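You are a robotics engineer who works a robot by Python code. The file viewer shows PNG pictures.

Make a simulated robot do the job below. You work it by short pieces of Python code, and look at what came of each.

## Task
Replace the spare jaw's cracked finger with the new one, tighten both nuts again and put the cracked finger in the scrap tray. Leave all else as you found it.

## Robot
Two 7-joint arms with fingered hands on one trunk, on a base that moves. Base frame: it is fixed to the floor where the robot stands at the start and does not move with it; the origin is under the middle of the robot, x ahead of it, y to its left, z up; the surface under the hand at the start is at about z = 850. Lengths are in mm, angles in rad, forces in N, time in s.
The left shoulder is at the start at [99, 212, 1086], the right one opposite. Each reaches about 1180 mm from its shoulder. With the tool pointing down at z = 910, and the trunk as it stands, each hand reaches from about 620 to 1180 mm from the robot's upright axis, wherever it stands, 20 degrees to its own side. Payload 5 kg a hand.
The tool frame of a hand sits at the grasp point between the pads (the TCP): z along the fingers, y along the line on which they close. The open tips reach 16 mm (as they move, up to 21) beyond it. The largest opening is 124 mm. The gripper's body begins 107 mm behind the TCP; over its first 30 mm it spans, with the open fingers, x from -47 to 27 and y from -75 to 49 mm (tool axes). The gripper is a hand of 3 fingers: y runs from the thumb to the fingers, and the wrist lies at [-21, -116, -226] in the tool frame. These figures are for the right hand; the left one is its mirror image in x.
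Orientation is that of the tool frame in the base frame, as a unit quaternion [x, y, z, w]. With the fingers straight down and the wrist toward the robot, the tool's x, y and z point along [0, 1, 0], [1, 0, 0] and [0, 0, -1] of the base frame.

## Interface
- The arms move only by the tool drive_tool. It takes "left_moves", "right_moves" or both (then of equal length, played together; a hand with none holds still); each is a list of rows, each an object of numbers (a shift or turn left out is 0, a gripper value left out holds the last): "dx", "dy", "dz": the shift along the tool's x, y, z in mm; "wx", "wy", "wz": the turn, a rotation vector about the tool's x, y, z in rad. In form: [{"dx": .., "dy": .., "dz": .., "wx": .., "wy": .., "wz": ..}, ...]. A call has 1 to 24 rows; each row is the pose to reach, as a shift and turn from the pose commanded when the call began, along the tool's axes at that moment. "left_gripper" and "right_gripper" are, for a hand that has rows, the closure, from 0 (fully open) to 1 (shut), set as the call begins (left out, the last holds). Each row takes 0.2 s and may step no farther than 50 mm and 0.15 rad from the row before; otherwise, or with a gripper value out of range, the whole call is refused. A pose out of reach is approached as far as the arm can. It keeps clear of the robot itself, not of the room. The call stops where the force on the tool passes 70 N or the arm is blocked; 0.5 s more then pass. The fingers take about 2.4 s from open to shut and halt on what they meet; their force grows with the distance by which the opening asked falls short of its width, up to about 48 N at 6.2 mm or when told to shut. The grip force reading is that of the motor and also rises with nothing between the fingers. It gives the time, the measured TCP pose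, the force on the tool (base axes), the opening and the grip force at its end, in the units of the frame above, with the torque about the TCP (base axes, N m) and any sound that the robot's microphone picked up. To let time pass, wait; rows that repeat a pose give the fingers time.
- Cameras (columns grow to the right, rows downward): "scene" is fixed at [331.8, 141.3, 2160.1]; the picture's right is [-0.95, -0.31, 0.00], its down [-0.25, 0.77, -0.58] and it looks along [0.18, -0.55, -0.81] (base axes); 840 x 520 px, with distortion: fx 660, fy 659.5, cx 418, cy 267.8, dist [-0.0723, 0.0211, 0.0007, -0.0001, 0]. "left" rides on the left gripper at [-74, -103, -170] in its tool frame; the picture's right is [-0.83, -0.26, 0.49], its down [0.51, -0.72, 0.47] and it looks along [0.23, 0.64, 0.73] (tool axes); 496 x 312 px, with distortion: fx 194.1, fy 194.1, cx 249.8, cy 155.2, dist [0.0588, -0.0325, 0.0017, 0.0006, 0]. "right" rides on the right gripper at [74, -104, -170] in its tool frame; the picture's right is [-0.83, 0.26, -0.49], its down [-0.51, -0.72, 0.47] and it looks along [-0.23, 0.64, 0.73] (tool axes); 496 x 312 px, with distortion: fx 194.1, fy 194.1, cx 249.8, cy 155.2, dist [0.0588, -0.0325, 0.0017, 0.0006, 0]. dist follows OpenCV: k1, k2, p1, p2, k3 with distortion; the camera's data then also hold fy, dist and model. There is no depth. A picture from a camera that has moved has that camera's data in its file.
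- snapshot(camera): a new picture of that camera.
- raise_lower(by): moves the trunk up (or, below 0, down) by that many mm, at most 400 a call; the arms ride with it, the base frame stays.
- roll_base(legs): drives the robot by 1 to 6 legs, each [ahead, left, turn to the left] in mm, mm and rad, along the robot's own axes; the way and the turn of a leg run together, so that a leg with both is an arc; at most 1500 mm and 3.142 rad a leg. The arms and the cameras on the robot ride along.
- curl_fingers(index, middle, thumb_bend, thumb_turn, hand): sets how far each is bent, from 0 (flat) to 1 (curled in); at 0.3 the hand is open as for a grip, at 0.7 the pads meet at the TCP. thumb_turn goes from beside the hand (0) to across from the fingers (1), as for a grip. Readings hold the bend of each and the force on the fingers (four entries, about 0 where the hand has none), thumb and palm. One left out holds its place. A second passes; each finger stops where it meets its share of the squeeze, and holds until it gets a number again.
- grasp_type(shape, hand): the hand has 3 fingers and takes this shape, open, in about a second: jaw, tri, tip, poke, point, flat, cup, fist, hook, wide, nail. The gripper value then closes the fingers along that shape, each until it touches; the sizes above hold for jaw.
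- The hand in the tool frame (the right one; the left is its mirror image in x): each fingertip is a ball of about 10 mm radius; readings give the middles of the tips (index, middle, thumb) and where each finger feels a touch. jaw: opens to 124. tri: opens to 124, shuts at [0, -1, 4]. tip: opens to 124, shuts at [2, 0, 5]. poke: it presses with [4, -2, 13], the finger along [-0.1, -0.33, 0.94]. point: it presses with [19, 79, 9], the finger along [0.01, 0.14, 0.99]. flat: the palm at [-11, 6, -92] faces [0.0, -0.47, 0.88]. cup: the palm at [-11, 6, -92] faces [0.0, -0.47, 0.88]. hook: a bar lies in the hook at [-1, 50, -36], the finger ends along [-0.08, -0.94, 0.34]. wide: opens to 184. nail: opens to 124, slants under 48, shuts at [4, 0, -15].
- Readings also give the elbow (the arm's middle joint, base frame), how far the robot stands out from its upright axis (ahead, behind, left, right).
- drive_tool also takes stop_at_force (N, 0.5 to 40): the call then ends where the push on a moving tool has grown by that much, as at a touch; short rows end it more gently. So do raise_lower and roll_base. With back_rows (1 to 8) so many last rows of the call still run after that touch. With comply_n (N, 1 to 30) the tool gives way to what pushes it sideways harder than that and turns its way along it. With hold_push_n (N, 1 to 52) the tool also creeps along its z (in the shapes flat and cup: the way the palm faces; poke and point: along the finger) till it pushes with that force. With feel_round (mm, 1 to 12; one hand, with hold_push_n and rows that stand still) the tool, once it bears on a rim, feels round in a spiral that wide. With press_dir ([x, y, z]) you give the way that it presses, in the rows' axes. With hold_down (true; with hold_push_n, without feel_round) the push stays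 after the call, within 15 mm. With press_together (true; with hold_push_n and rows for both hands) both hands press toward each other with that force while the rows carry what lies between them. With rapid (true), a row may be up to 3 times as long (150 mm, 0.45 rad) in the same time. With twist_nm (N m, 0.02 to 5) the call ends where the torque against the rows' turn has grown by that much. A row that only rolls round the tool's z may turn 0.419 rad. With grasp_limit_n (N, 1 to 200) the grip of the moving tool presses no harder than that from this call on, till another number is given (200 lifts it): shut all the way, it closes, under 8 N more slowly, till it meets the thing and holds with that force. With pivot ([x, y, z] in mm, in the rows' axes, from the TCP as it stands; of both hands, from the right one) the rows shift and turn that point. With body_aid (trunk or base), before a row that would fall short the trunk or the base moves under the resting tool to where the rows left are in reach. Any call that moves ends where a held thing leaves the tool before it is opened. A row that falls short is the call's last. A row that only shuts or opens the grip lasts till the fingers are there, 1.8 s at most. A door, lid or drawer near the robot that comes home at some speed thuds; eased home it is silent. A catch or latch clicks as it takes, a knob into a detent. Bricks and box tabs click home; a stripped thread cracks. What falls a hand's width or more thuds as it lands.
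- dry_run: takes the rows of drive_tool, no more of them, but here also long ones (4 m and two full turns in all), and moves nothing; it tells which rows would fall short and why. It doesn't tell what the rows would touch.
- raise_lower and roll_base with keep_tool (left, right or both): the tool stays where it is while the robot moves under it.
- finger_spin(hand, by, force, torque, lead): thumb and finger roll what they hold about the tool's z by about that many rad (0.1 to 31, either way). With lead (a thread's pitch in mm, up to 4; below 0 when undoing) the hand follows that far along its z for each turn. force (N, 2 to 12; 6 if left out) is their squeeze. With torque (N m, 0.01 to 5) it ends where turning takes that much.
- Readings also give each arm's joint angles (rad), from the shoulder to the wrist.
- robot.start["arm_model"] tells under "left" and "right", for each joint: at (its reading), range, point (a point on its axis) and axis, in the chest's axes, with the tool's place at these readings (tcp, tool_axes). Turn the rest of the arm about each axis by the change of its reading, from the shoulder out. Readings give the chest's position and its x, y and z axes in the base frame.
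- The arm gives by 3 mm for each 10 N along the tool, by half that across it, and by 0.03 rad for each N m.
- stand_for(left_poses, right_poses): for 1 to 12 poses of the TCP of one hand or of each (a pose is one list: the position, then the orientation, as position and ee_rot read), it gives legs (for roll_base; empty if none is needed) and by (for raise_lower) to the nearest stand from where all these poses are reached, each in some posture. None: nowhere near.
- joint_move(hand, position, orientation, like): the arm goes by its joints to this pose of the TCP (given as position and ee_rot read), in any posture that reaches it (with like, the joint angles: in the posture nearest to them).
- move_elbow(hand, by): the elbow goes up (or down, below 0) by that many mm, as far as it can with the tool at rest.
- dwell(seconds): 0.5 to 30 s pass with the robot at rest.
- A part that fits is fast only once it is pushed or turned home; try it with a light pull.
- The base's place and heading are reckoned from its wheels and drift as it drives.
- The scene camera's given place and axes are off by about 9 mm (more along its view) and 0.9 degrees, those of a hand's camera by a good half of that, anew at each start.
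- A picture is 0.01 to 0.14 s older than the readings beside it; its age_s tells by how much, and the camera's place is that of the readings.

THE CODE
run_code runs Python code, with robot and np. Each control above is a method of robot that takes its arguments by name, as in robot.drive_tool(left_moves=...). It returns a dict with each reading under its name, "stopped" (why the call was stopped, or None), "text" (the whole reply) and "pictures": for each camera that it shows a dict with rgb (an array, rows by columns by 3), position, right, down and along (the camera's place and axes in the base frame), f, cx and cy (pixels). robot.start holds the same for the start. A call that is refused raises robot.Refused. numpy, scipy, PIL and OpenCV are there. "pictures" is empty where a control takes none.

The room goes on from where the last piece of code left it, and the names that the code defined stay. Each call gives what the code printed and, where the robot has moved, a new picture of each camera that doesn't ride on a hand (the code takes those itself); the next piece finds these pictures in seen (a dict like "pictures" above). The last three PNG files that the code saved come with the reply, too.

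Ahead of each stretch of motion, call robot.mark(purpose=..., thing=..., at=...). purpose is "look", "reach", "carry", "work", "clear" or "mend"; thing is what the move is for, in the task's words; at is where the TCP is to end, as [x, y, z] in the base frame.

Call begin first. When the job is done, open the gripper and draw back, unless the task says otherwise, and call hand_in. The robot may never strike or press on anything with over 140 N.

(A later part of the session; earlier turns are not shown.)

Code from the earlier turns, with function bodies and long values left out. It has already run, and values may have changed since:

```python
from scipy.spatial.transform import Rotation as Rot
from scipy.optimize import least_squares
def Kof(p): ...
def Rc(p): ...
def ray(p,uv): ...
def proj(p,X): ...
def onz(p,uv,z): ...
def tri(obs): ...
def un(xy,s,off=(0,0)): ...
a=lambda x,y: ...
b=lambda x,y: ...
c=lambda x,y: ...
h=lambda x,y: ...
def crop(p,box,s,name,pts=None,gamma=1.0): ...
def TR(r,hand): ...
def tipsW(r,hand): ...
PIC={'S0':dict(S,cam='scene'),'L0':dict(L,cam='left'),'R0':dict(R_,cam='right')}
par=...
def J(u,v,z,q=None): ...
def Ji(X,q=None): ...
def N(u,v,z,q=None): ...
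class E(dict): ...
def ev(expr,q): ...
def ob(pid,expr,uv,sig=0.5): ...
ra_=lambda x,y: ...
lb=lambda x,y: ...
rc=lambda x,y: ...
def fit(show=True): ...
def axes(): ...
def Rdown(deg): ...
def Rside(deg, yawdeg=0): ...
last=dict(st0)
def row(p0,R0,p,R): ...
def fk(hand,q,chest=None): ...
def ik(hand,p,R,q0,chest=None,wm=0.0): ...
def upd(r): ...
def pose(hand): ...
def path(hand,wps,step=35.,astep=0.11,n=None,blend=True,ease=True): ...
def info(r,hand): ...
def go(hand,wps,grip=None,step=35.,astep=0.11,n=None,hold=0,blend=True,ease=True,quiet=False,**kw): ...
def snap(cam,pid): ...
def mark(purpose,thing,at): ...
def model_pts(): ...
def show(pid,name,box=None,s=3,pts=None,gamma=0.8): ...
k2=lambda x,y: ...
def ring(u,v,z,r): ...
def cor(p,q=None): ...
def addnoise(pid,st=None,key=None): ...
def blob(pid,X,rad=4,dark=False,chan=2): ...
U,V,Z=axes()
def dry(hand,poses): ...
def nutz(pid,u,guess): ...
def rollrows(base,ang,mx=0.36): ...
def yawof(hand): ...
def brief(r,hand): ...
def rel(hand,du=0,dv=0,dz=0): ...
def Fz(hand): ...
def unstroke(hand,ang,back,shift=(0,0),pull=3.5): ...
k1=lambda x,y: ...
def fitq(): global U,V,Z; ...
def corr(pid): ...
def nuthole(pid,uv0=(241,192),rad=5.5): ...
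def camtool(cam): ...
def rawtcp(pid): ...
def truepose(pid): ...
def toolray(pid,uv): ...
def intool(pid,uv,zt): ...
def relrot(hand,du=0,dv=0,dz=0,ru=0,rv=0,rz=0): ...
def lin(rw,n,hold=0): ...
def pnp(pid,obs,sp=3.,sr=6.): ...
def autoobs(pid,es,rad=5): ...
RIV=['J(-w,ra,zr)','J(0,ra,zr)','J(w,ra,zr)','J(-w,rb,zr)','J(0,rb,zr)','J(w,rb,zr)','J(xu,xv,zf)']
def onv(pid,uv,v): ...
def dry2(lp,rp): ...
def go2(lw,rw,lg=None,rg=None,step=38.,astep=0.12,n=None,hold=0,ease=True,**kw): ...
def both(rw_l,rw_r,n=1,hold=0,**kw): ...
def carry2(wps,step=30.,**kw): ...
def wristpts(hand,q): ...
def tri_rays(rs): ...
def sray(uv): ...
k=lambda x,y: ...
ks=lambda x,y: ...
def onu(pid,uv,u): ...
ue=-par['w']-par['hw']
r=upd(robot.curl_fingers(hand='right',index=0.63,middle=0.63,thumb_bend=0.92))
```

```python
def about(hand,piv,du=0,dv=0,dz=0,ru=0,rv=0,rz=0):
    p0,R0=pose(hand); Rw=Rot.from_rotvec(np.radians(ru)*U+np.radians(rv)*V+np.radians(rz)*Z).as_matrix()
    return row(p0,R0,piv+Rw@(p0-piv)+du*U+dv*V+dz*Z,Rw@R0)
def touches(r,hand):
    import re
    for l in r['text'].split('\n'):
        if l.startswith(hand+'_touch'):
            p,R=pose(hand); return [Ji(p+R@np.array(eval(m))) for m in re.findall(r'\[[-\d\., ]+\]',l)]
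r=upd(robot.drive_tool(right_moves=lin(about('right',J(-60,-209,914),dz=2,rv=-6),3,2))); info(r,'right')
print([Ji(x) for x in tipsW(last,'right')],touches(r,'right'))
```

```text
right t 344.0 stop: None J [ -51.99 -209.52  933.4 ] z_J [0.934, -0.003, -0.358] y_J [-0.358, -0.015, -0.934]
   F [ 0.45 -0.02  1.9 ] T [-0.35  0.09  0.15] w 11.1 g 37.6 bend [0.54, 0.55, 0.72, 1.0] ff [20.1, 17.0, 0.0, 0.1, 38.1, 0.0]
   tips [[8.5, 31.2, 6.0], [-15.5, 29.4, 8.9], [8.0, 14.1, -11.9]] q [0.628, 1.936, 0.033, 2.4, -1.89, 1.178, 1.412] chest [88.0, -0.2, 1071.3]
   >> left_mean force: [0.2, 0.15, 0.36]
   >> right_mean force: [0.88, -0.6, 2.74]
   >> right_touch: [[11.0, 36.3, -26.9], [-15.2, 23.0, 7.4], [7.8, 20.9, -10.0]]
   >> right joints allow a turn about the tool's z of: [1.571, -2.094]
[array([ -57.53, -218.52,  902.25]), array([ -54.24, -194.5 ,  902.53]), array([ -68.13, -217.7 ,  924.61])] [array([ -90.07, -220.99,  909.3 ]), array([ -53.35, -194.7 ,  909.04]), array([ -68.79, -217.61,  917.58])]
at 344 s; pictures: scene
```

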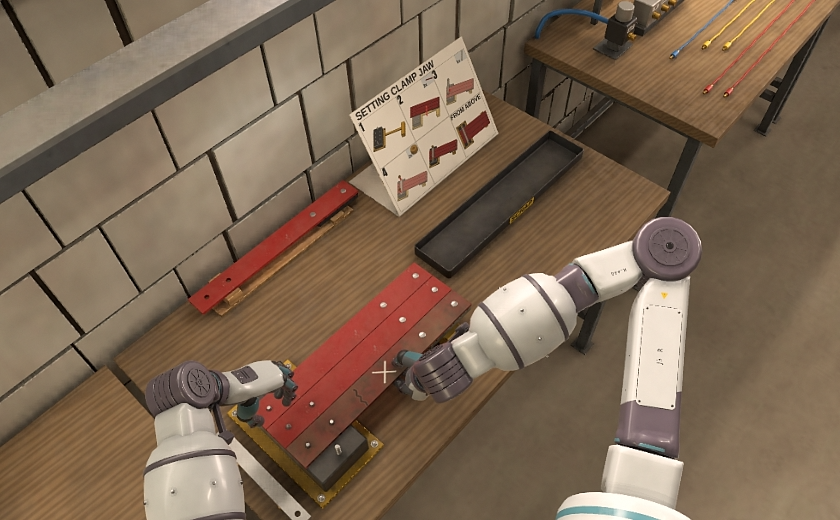

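```python
r=upd(robot.drive_tool(right_moves=lin(about('right',J(-60,-209,914),dz=9,rv=0.7),4,2))); info(r,'right')
print([Ji(x) for x in tipsW(last,'right')],touches(r,'right'))
snap('right','R21'); snap('left','L26')
show('R21','a.png'); show('L26','b.png',(210,0,430,230),6)
```

```text
right t 345.2 stop: None J [ -50.73 -209.39  939.4 ] z_J [0.932, -0.005, -0.362] y_J [-0.362, -0.012, -0.932]
   F [ -2.48  -0.35 -12.3 ] T [-0.25 -0.19  0.16] w 12.5 g 41.1 bend [0.52, 0.53, 0.74, 1.0] ff [28.4, 19.5, 0.0, 0.1, 33.5, 0.1]
   tips [[8.0, 34.7, 7.8], [-16.2, 32.0, 10.4], [8.0, 17.6, -15.0]] q [0.634, 1.943, 0.044, 2.396, -1.871, 1.183, 1.408] chest [90.3, -0.6, 1069.9]
   >> left_mean force: [0.17, 0.04, -0.21]
   >> right_mean force: [-1.58, 0.64, -13.58]
   >> right_touch: [[11.1, 37.8, -25.8], [-14.8, 25.9, 8.3], [7.6, 24.0, -10.9]]
   >> right joints allow a turn about the tool's z of: [1.745, -1.92]
[array([ -56.04, -217.85,  904.34]), array([ -52.63, -193.63,  905.6 ]), array([ -71.09, -217.53,  928.53])] [array([ -88.48, -220.81,  913.66]), array([ -52.38, -194.95,  912.06]), array([ -69.59, -217.22,  921.08])]
at 345 s; pictures: scene, a.png, b.png
```

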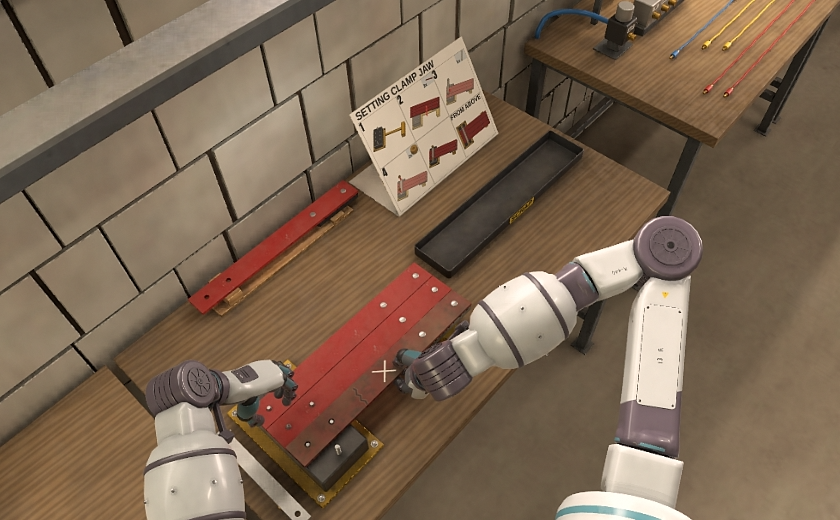

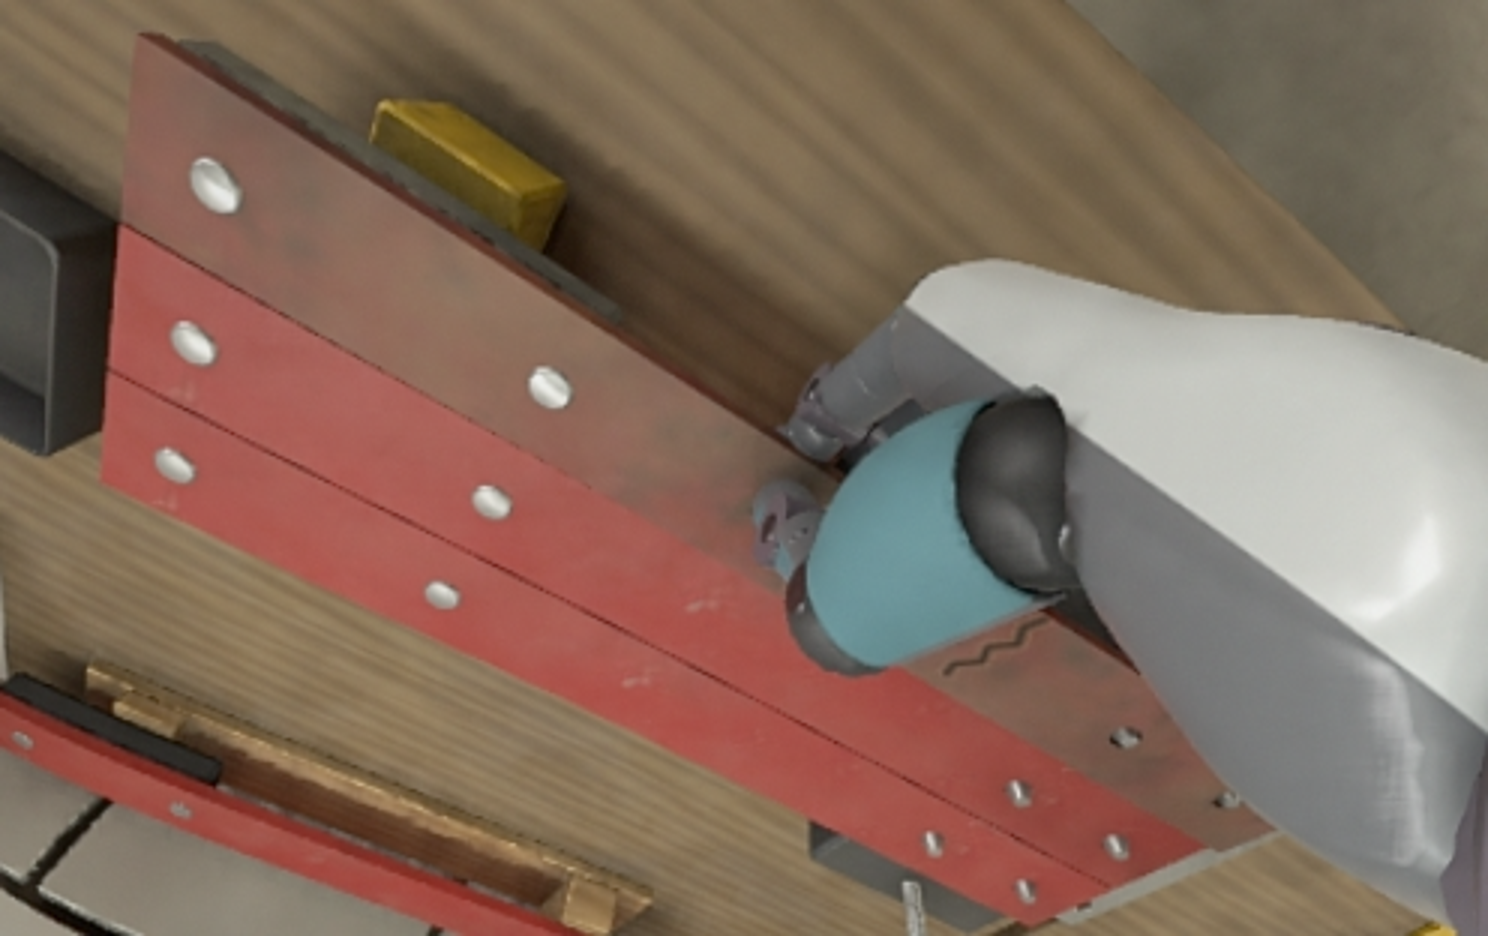

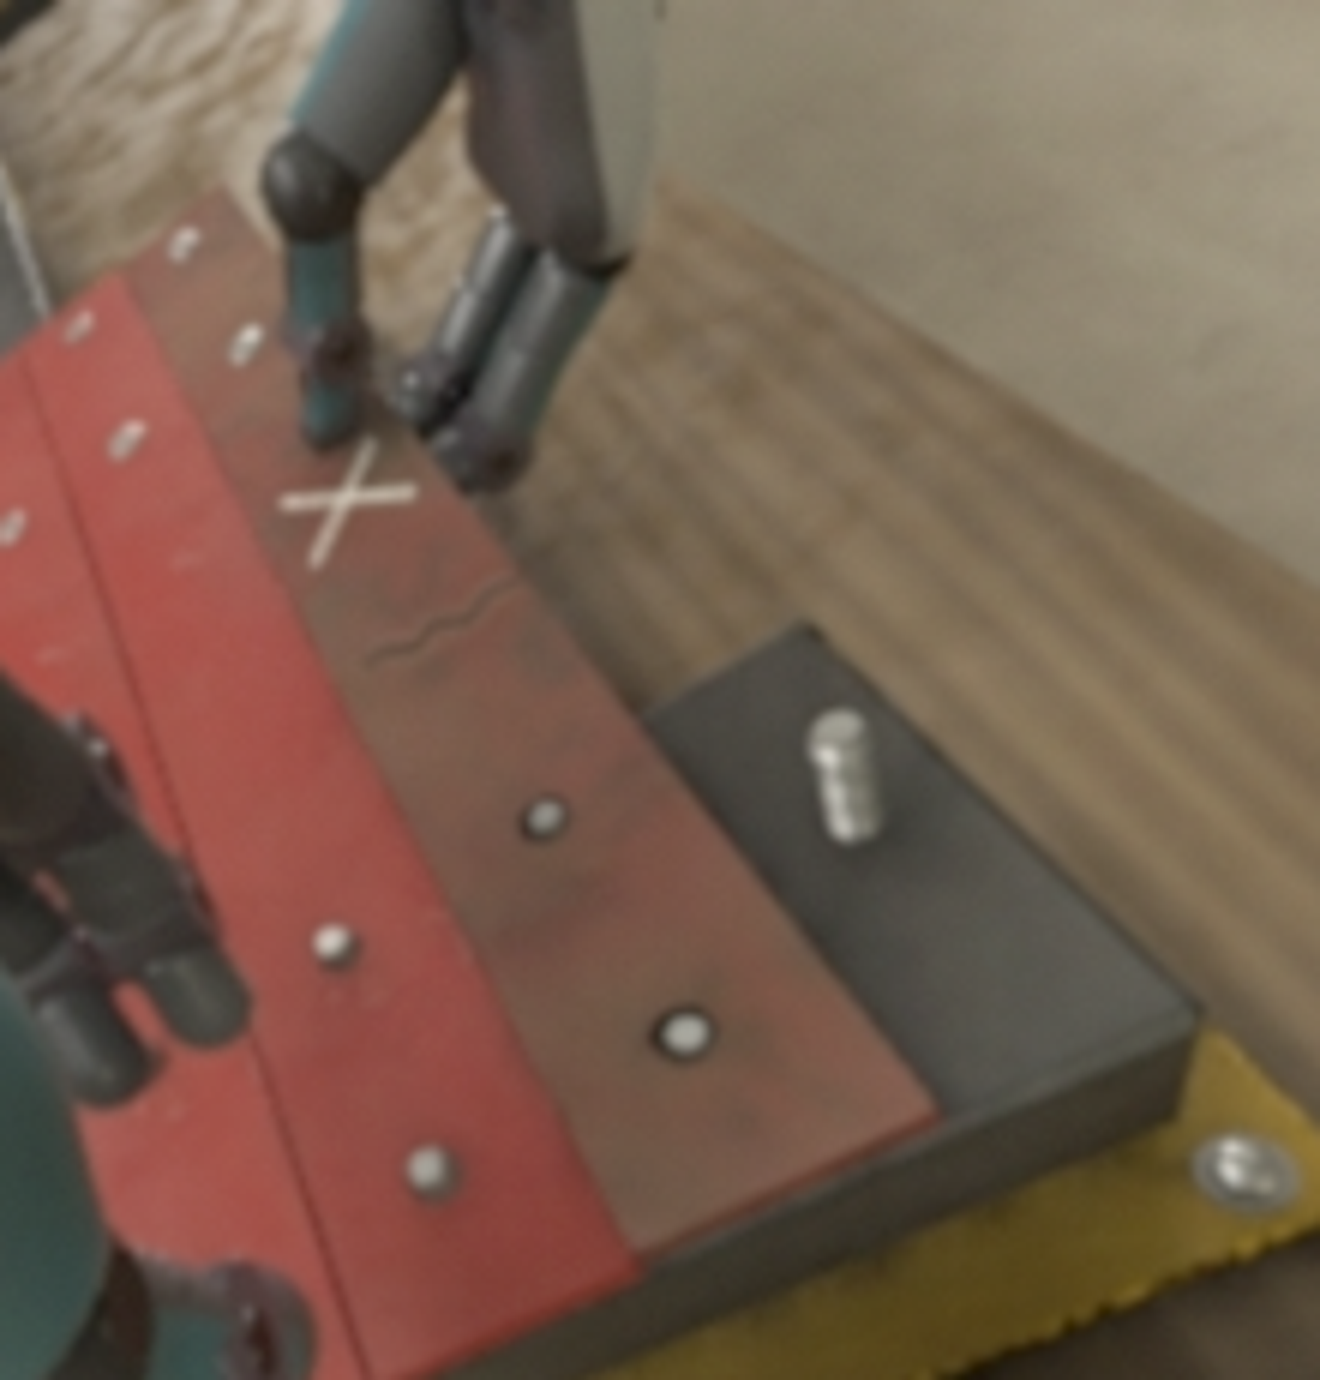

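```python
r=upd(robot.drive_tool(right_moves=[about('right',J(-60,-209,917),dz=3),about('right',J(-60,-209,917),dz=6),about('right',J(-60,-209,917),dz=10,du=0.0,ru=-1),about('right',J(-60,-209,917),dz=14,du=-1.5,ru=-2)]+[about('right',J(-60,-209,917),dz=17,du=-2,ru=-3)]*3,stop_at_force=10)); info(r,'right')
print([Ji(x) for x in tipsW(last,'right')],touches(r,'right'))
snap('right','R22'); snap('left','L27')
show('R22','a.png'); show('L27','b.png',(210,0,430,230),6)
```

```text
right t 346.8 stop: None J [ -52.92 -206.98  957.5 ] z_J [0.932, -0.015, -0.361] y_J [-0.362, -0.057, -0.931]
   F [  0.2   -1.66 -14.4 ] T [-0.06 -0.36  0.18] w 13.5 g 38.5 bend [0.51, 0.54, 0.75, 1.0] ff [28.8, 16.8, 0.0, 0.0, 31.2, 0.0]
   tips [[8.1, 37.4, 6.0], [-15.8, 30.6, 10.3], [8.9, 19.0, -14.8]] q [0.625, 1.986, 0.084, 2.393, -1.824, 1.208, 1.386] chest [90.8, -0.8, 1069.9]
   >> left_mean force: [-0.35, 0.21, 0.28]
   >> right_mean force: [0.39, -2.16, -13.99]
   >> right_touch: [[11.9, 38.5, -25.2], [-15.5, 24.6, 8.1], [6.0, 25.0, -9.9]]
   >> right joints allow a turn about the tool's z of: [1.745, -1.745]
[array([ -60.79, -217.27,  921.  ]), array([ -54.49, -193.09,  924.38]), array([ -73.52, -216.72,  945.69])] [array([ -90.25, -220.68,  931.47]), array([ -54.37, -193.02,  930.78]), array([ -71.15, -214.24,  938.16])]
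at 347 s; pictures: scene, a.png, b.png
```

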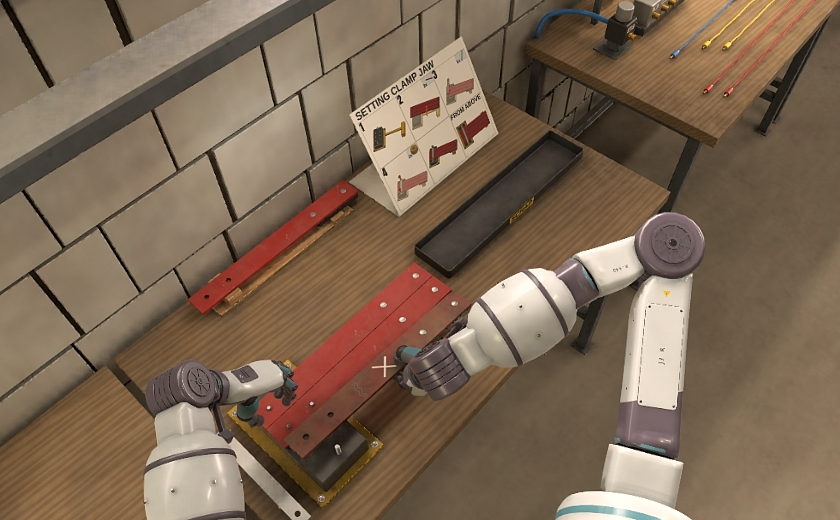

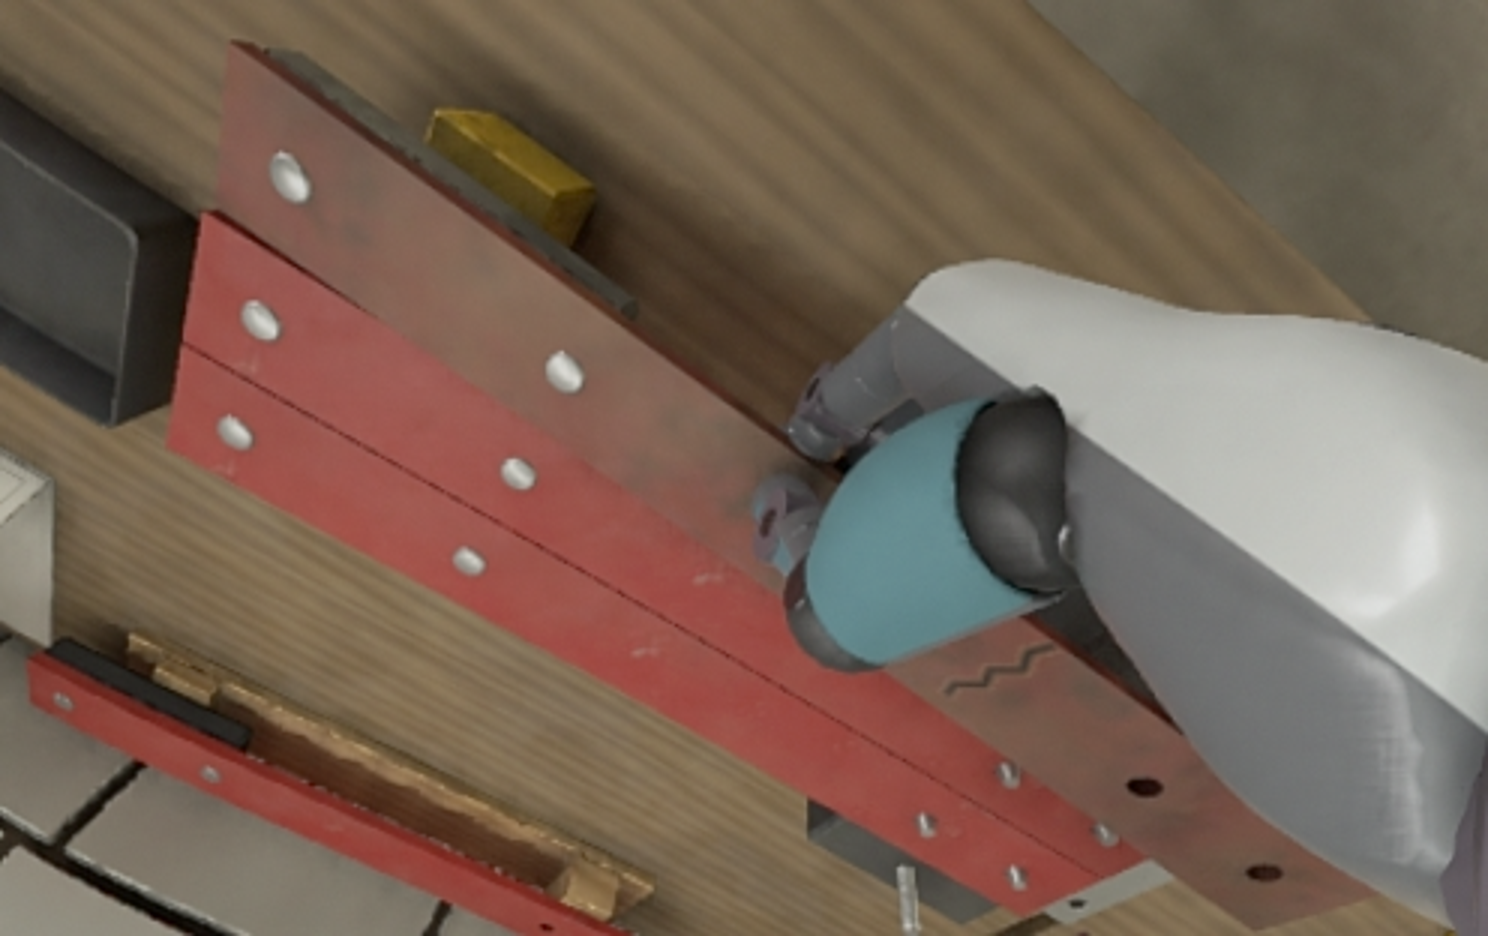

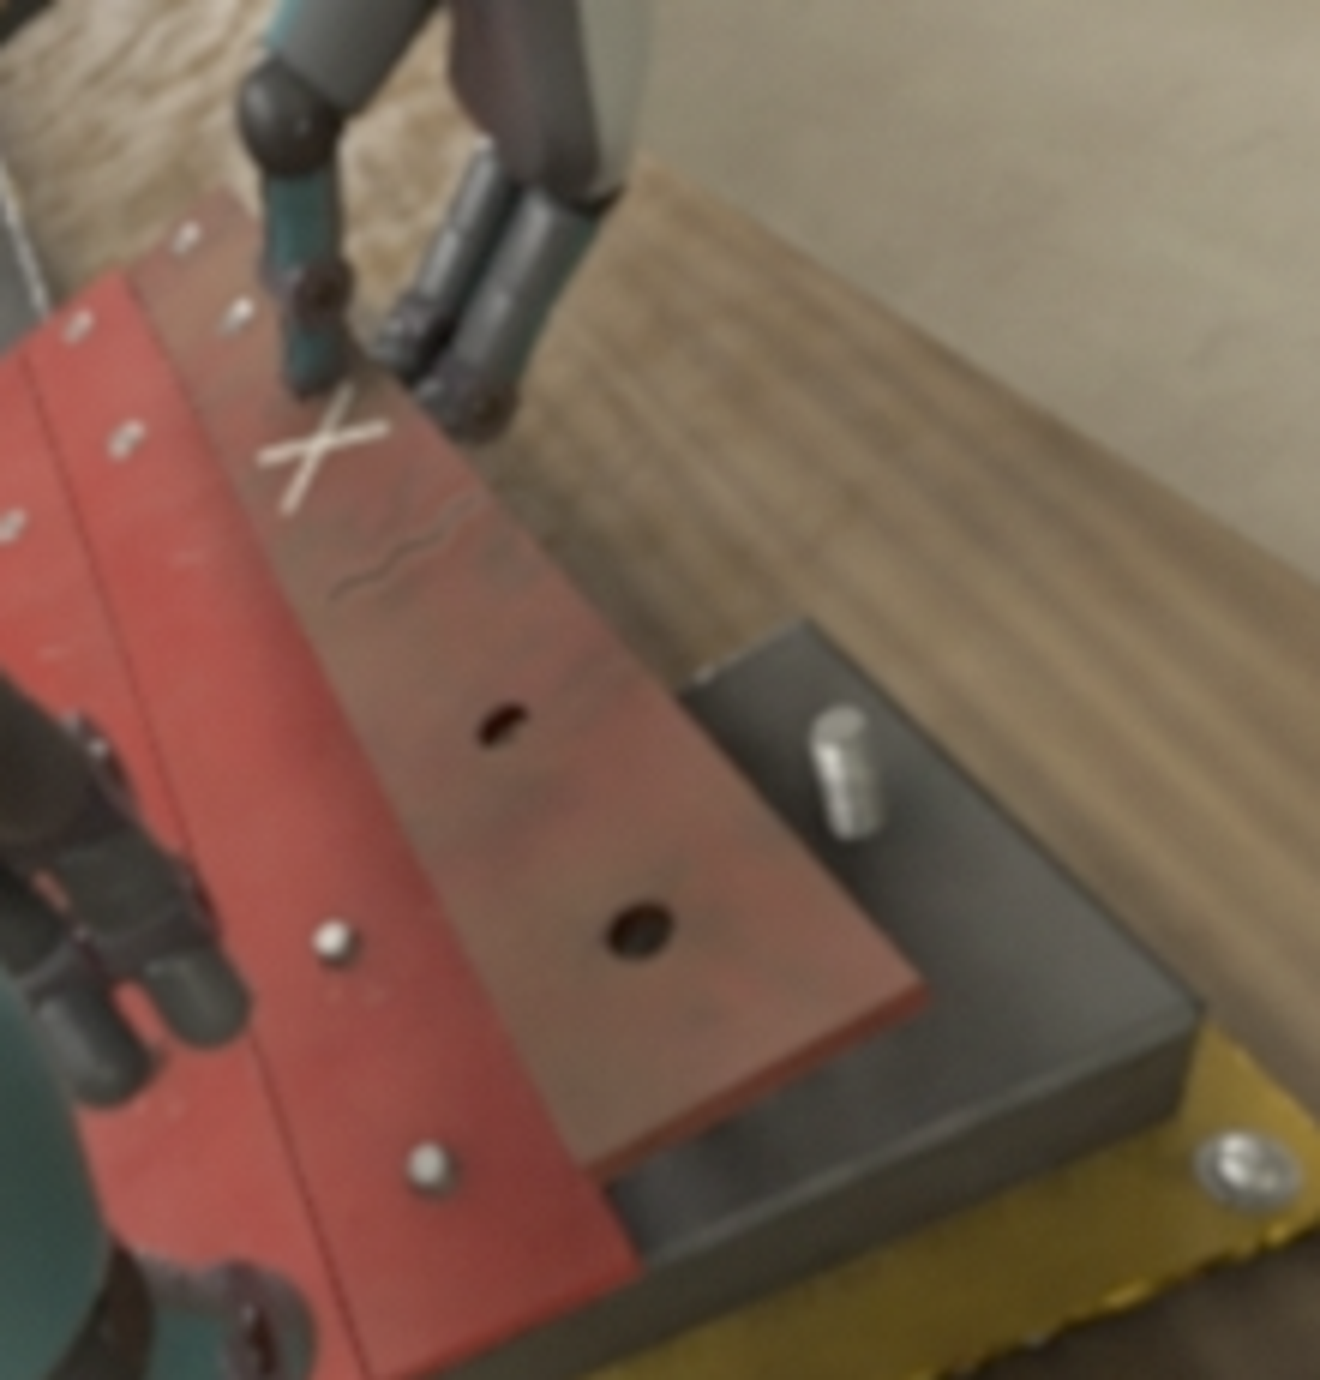

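```python
def platefit(obs,x0=None):
    # plate frame = J frame of a seated finger with centre line u=0, top z=0; x=(u,v,z of the point v=-200, ru,rv,rz deg)
    def W(x,pt):
        Rw=Rot.from_rotvec(np.radians(x[3:])).as_matrix(); q=np.array(x[:3])+Rw@(np.array(pt,float)-[0,-200,0]); return J(*q)
    cams={pid:cor(PIC[pid]) for pid in set(o[0] for o in obs)}
    def f(x): return np.concatenate([(proj(cams[pid],W(x,pt))[0]-uv)/0.4 for pid,pt,uv in obs])
    r=least_squares(f,x0 if x0 is not None else [-59,-200,935,0,0,0],loss='soft_l1',f_scale=2); sd=np.sqrt(np.diag(np.linalg.inv(r.jac.T@r.jac)))
    x=r.x; print('plate',x,'sd',sd,'maxres px',np.abs(r.fun*0.4).max().round(2))
    print('  hole a',Ji(W(x,PF['ha'])),'hole b',Ji(W(x,PF['hb'])),'tip',Ji(W(x,(0,par['v1'],0))))
    return x,lambda pt:W(x,pt)
PF=dict(ha=(0,par['d'],0),hb=(0,-par['d'],0),ra=(0,par['ra'],0.8),rb=(0,par['rb'],0.8),X=(par['xu']+par['w'],par['xv'],0),rootN=(-par['hw'],par['v0'],0),rootF=(par['hw'],par['v0'],0),tipN=(-par['hw'],par['v1'],0),tipF=(par['hw'],par['v1'],0))
STAT=['J(0,ra,zr)','J(w,ra,zr)','J(0,rb,zr)','J(w,rb,zr)']
k=lambda x,y:un((x,y),6,(210,0))
pnp('R22',autoobs('R22',STAT,8)+[('J(0,-d,zpin)',h(1008,773)),('J(w,-d,zpin)',h(926,824)),('J(w,d,zpin)',h(1017,876)),('J(w/2,v1,zf)',h(183,343)),('J(-w/2+0.4,v1,zf)',h(203,212))],1,2)
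pnp('L27',autoobs('L27',STAT,4)+[('J(0,-d,zpt)',k(333,940)),('J(0,d,zpt)',k(427,1166)),('J(-su,sv,zs)',k(1246,1172)),('J(-s,0,zst)',k(838,728)),('J(-w/2+0.4,v0,zf)',k(641,1272))],1,2)
x,Wp=platefit([('R22',PF['ha'],h(1264,872)),('R22',PF['hb'],h(1144,786)),('R22',PF['ra'],h(564,371)),('R22',PF['rb'],h(290,177)),('R22',PF['tipN'],h(232,41)),('R22',PF['rootF'],h(1255,931)),
 ('L27',PF['ha'],k(640,930)),('L27',PF['hb'],k(503,724)),('L27',PF['X'],k(322,446)),('L27',PF['rootN'],k(924,978)),('L27',PF['rootF'],k(587,1170)),('L27',PF['ra'],k(236,315)),('L27',PF['rb'],k(185,237))])
print(Ji(truepose('R22')[0]))
```

```text
R22 pnp [ 2.15  0.56  1.35  0.98 -1.22 -2.65] res 0.57
L27 pnp [ 0.45  0.22  0.18  1.71 -0.68  1.29] res 1.85
plate [ -59.96 -200.78  939.99    5.75    4.38    0.32] sd [0.18 0.19 0.21 0.05 0.67 0.06] maxres px 2.04
  hole a [-60.37  30.6  963.31] hole b [-60.26 -34.19 956.78] tip [ -59.54 -439.75  915.91]
[ -51.13 -208.66  958.56]
at 347 s; pictures: none, as the robot has not moved
```

```python
r=upd(robot.drive_tool(right_moves=lin(about('right',J(-60,-203,937),dz=25,du=-4,ru=-7,rv=-4),5,3))); info(r,'right')
print([Ji(x) for x in tipsW(last,'right')],touches(r,'right'))
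snap('right','R23'); snap('left','L28')
show('R23','a.png'); show('L28','b.png',(210,0,430,230),6)
```

```text
right t 348.5 stop: None J [ -58.17 -206.27  983.7 ] z_J [0.956, -0.057, -0.288] y_J [-0.294, -0.16, -0.942]
   F [  1.19  -2.64 -16.3 ] T [ 0.06 -0.36  0.13] w 15.2 g 37.3 bend [0.5, 0.55, 0.76, 1.0] ff [29.8, 14.8, 0.1, 0.1, 29.7, 0.1]
   tips [[7.2, 39.0, 8.1], [-15.9, 29.2, 9.3], [10.8, 20.5, -15.6]] q [0.574, 2.082, 0.143, 2.428, -1.874, 1.26, 1.452] chest [90.8, -0.9, 1069.9]
   >> left_mean force: [0.38, 0.24, -0.04]
   >> right_mean force: [-0.05, -2.69, -15.68]
   >> right_touch: [[12.3, 40.8, -25.1], [-14.2, 23.5, 7.7], [6.1, 26.1, -8.3]]
   >> right joints allow a turn about the tool's z of: [1.745, -1.571]
[array([ -61.94, -220.08,  945.84]), array([ -57.73, -195.82,  950.8 ]), array([ -79.19, -219.3 ,  970.72])] [array([ -94.25, -223.49,  954.58]), array([ -57.6 , -196.49,  956.92]), array([ -73.82, -215.99,  962.54])]
at 349 s; pictures: scene, a.png, b.png
```

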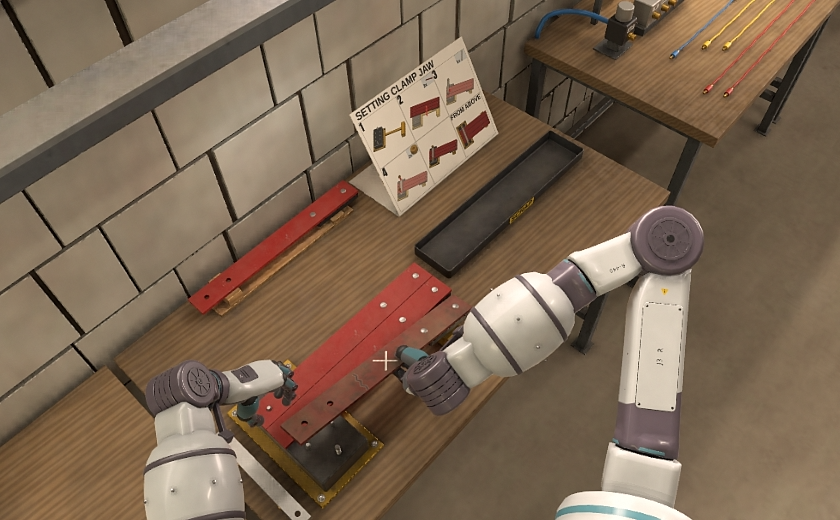

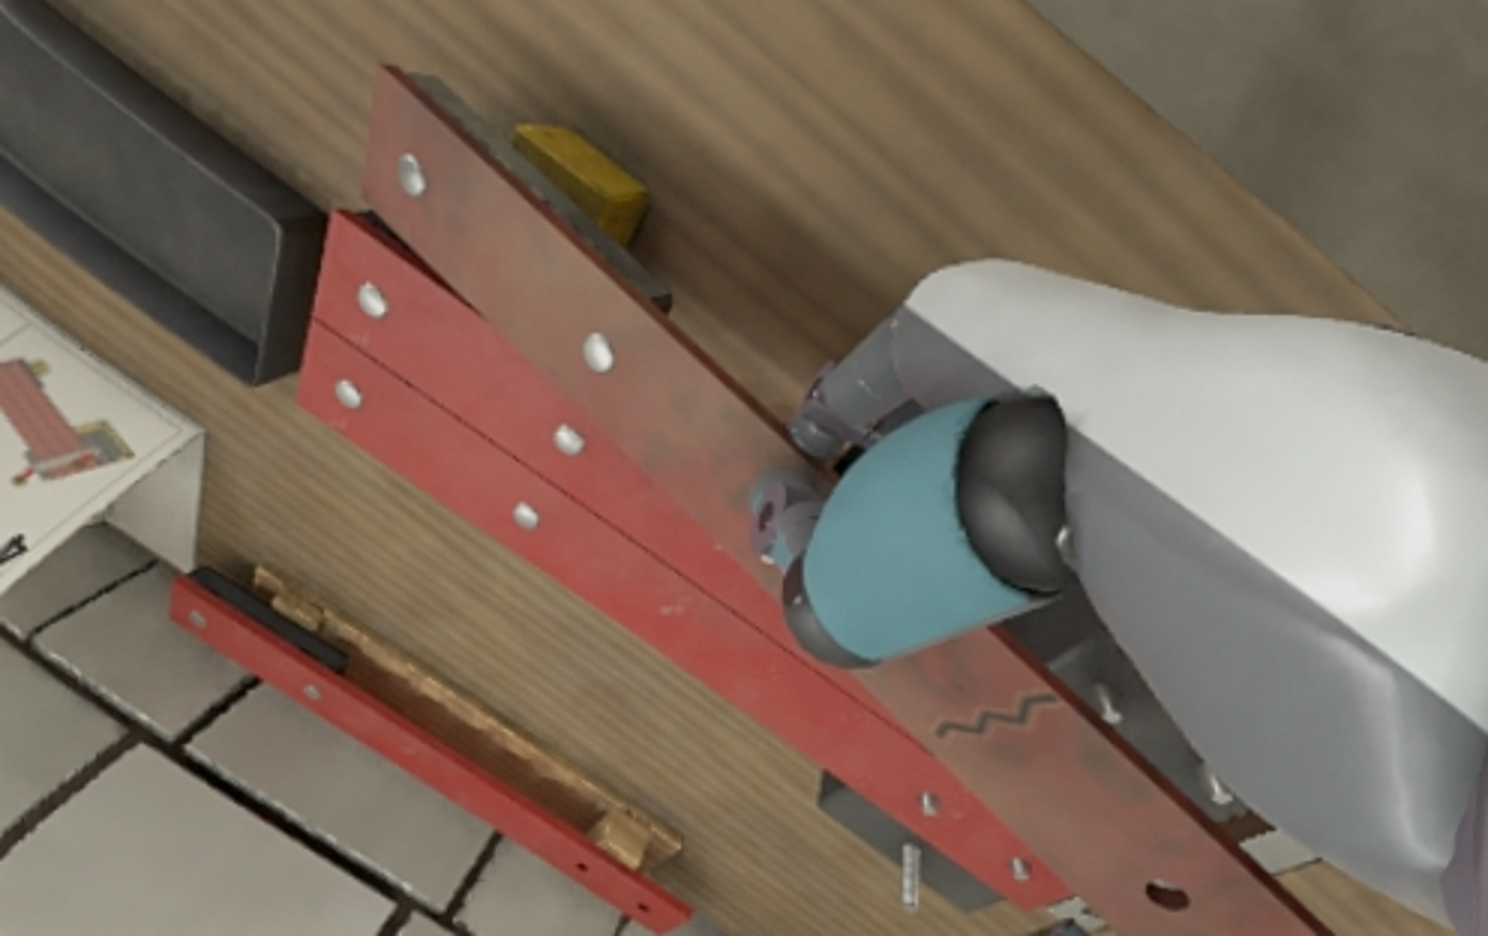

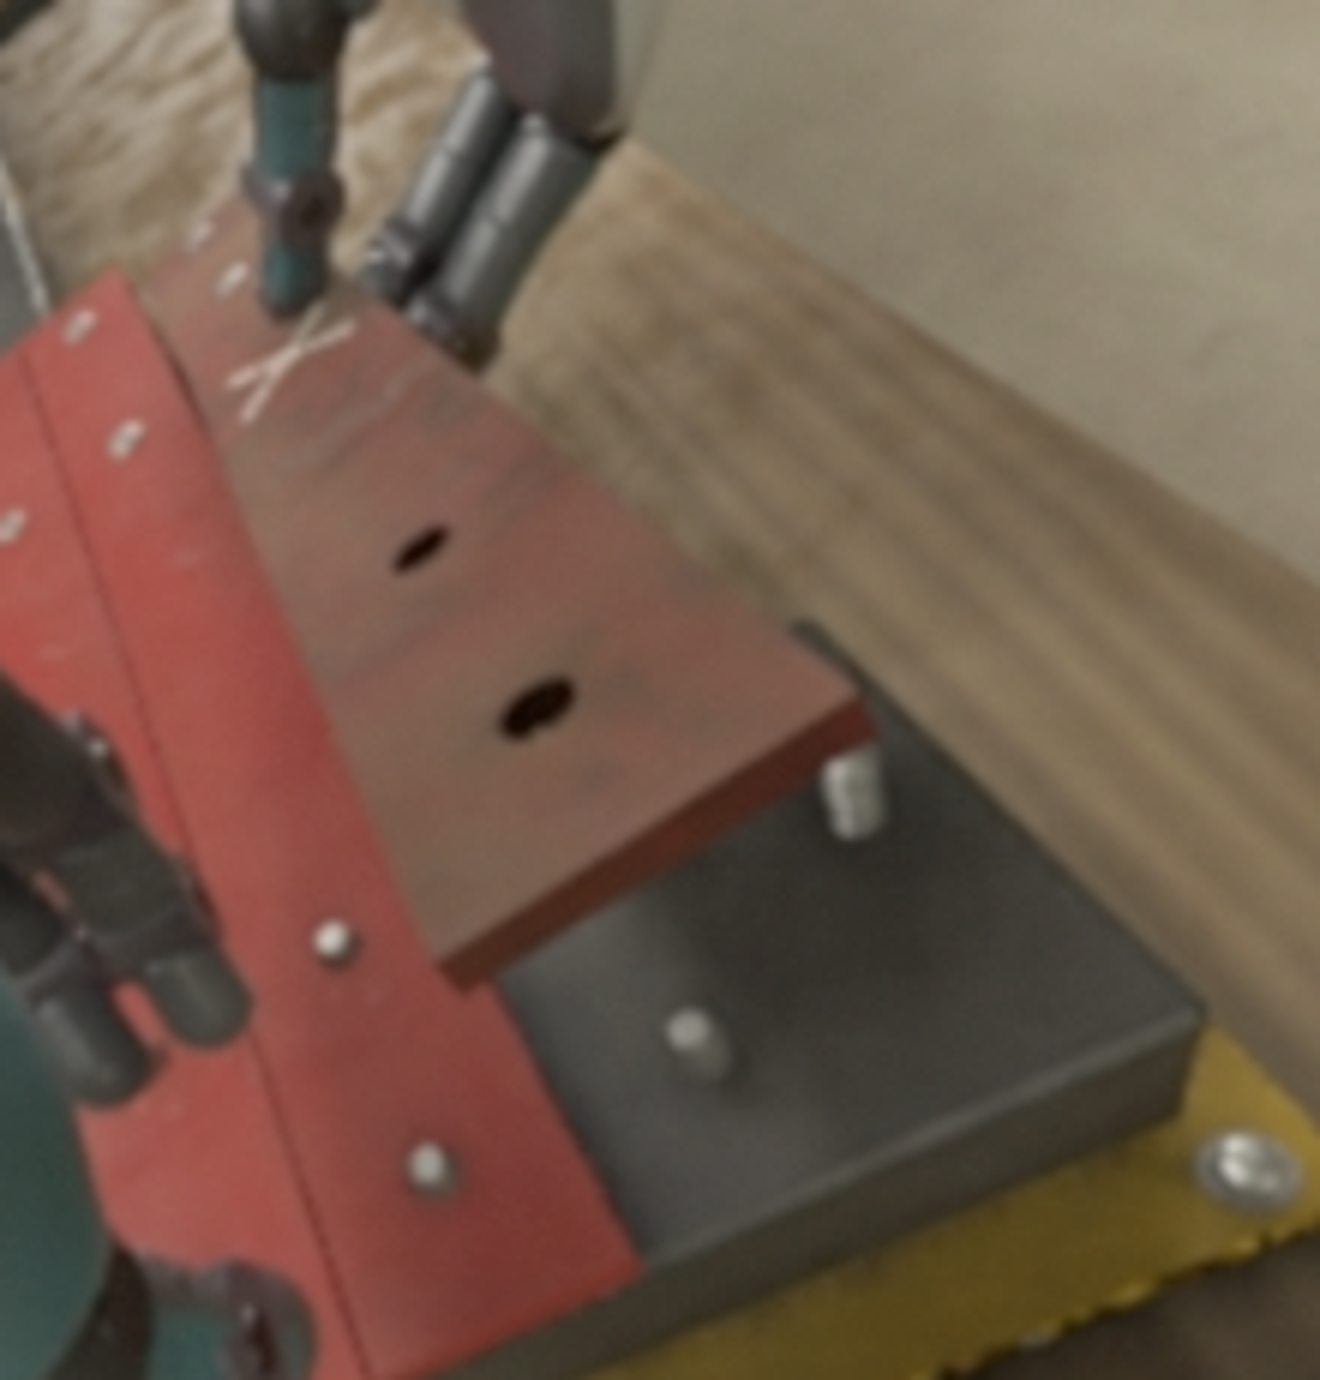

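```python
pnp('R23',autoobs('R23',STAT,7)+[('J(w,-d,zpin)',h(929,802)),('J(w,d,zpin)',h(1019,868)),('J(w/2,v1,zf)',h(314,317)),('J(-w/2+0.4,v1,zf)',h(332,209))],1,2)
pnp('L28',autoobs('L28',STAT,4)+[('J(0,-d,zpt)',k(333,940)),('J(0,d,zpt)',k(427,1166)),('J(-su,sv,zs)',k(1246,1172)),('J(-w,d,zpt)',k(688,1028)),('J(-w/2+0.4,v0,zf)',k(643,1272))],1,2)
x,Wp=platefit([('R23',PF['hb'],h(1167,895)),('R23',PF['ra'],h(598,352)),('R23',PF['rb'],h(411,174)),('R23',PF['tipN'],h(381,65)),('R23',PF['tipF'],h(362,200)),
 ('L28',PF['ha'],k(538,708)),('L28',PF['hb'],k(421,549)),('L28',PF['X'],k(290,357)),('L28',PF['rootN'],k(860,692)),('L28',PF['rootF'],k(442,966)),('L28',PF['ra'],k(233,279)),('L28',PF['rb'],k(200,234))],[-60,-200,960,13,3,0])
print(Ji(truepose('R23')[0]), 'root corner bottom',Ji(Wp((-29,65.9,-8))),proj(cor(PIC['L28']),Wp((-29,65.9,-8))),k(877,738))
print('pad on support',Ji(Wp((29,-392,-24))),Ji(Wp((-29,-392,-24))))
```

```text
R23 pnp [ 0.89 -0.33  1.63 -0.23 -1.24 -3.81] res 0.63
L28 pnp [ 0.71  0.37  0.05  1.55 -0.3   1.32] res 2.02
plate [ -63.33 -202.23  965.78   13.16    4.66    0.16] sd [0.2  0.22 0.26 0.05 0.5  0.08] maxres px 2.19
  hole a [ -61.79   24.22 1018.71] hole b [ -62.22  -39.18 1003.89] tip [ -64.91 -436.1   911.11]
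[ -56.2  -206.35  984.03] root corner bottom [ -91.12   58.16 1020.86] [[357.06 122.54]] (355.75, 122.58333333333333)
pad on support [ -37.63 -383.38  896.46] [ -95.44 -384.07  901.11]
at 349 s; pictures: none, as the robot has not moved
```

```python
mark('mend','cracked finger',J(-53,-196,945))
p0,R0=pose('right'); grip_w=Wp((0,-207,-4)); gl=R0.T@(grip_w-truepose('R23')[0])
print(Ji(grip_w),gl)
Rn=Rot.from_rotvec(np.radians(-2)*U).as_matrix()@Rside(20)
tgt=J(-63,-195.5,926)-Rn@gl
r=go('right',[(tgt,Rn)],n=6)
r=upd(robot.drive_tool(right_moves=lin(rel('right',0,0,-12),5),stop_at_force=9)); info(r,'right')
print([Ji(x) for x in tipsW(last,'right')],touches(r,'right'))
snap('right','R24'); snap('left','L29')
show('R24','a.png'); show('L29','b.png',(210,0,430,230),6)
```

```text
[ -63.7  -208.13  960.3 ] [-2.22 24.85 -0.22]
right t 350.2 stop: None J [ -54.36 -196.22  950.6 ] z_J [0.939, -0.018, -0.343] y_J [-0.343, -0.05, -0.938]
   F [ -0.23  -1.2  -13.8 ] T [-0.32 -0.26 -0.04] w 14.4 g 42.0 bend [0.5, 0.52, 0.76, 1.0] ff [28.5, 20.7, 0.1, 0.0, 35.4, 0.0]
   tips [[8.3, 38.8, 7.0], [-14.8, 32.5, 10.5], [9.7, 21.4, -17.4]] q [0.548, 2.007, 0.127, 2.409, -1.874, 1.19, 1.464] chest [89.7, -1.2, 1070.8]
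   >> right_touch: [[11.3, 39.8, -25.1], [-14.8, 26.7, 9.1], [8.0, 26.9, -10.3]]
   >> right joints allow a turn about the tool's z of: [1.571, -1.92]
right t 351.5 stop: stopped in row 4 (right hand): the force on the tool changed by as much as was asked; the commanded pose now lies on the row's line, as far along as the tool got J [ -53.29 -196.4   946.9 ] z_J [0.94, -0.025, -0.34] y_J [-0.34, -0.046, -0.939]
   F [  0.34   0.7  -10.9 ] T [-0.2 -0.3 -0.1] w 14.4 g 43.0 bend [0.5, 0.52, 0.76, 1.0] ff [28.4, 20.4, 0.0, 0.1, 36.8, 0.0]
   tips [[7.9, 38.7, 8.1], [-14.8, 32.5, 10.5], [10.4, 20.4, -16.9]] q [0.543, 2.004, 0.127, 2.412, -1.888, 1.192, 1.477] chest [89.6, -0.7, 1070.8]
   >> right_touch: [[10.5, 39.9, -24.1], [-15.4, 26.7, 9.3], [5.7, 26.1, -9.9]]
   >> right joints allow a turn about the tool's z of: [1.571, -1.92]
   >> stopped in row 4 (right hand): the force on the tool changed by as much as was asked; the commanded pose now lies on the row's line, as far along as the tool got
[array([ -58.91, -206.27,  908.21]), array([ -54.36, -183.38,  912.05]), array([ -76.21, -207.29,  934.02])] [array([ -89.62, -208.1 ,  918.15]), array([ -53.51, -182.48,  917.87]), array([ -71.53, -203.04,  926.04])]
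at 352 s; pictures: scene, a.png, b.png
```

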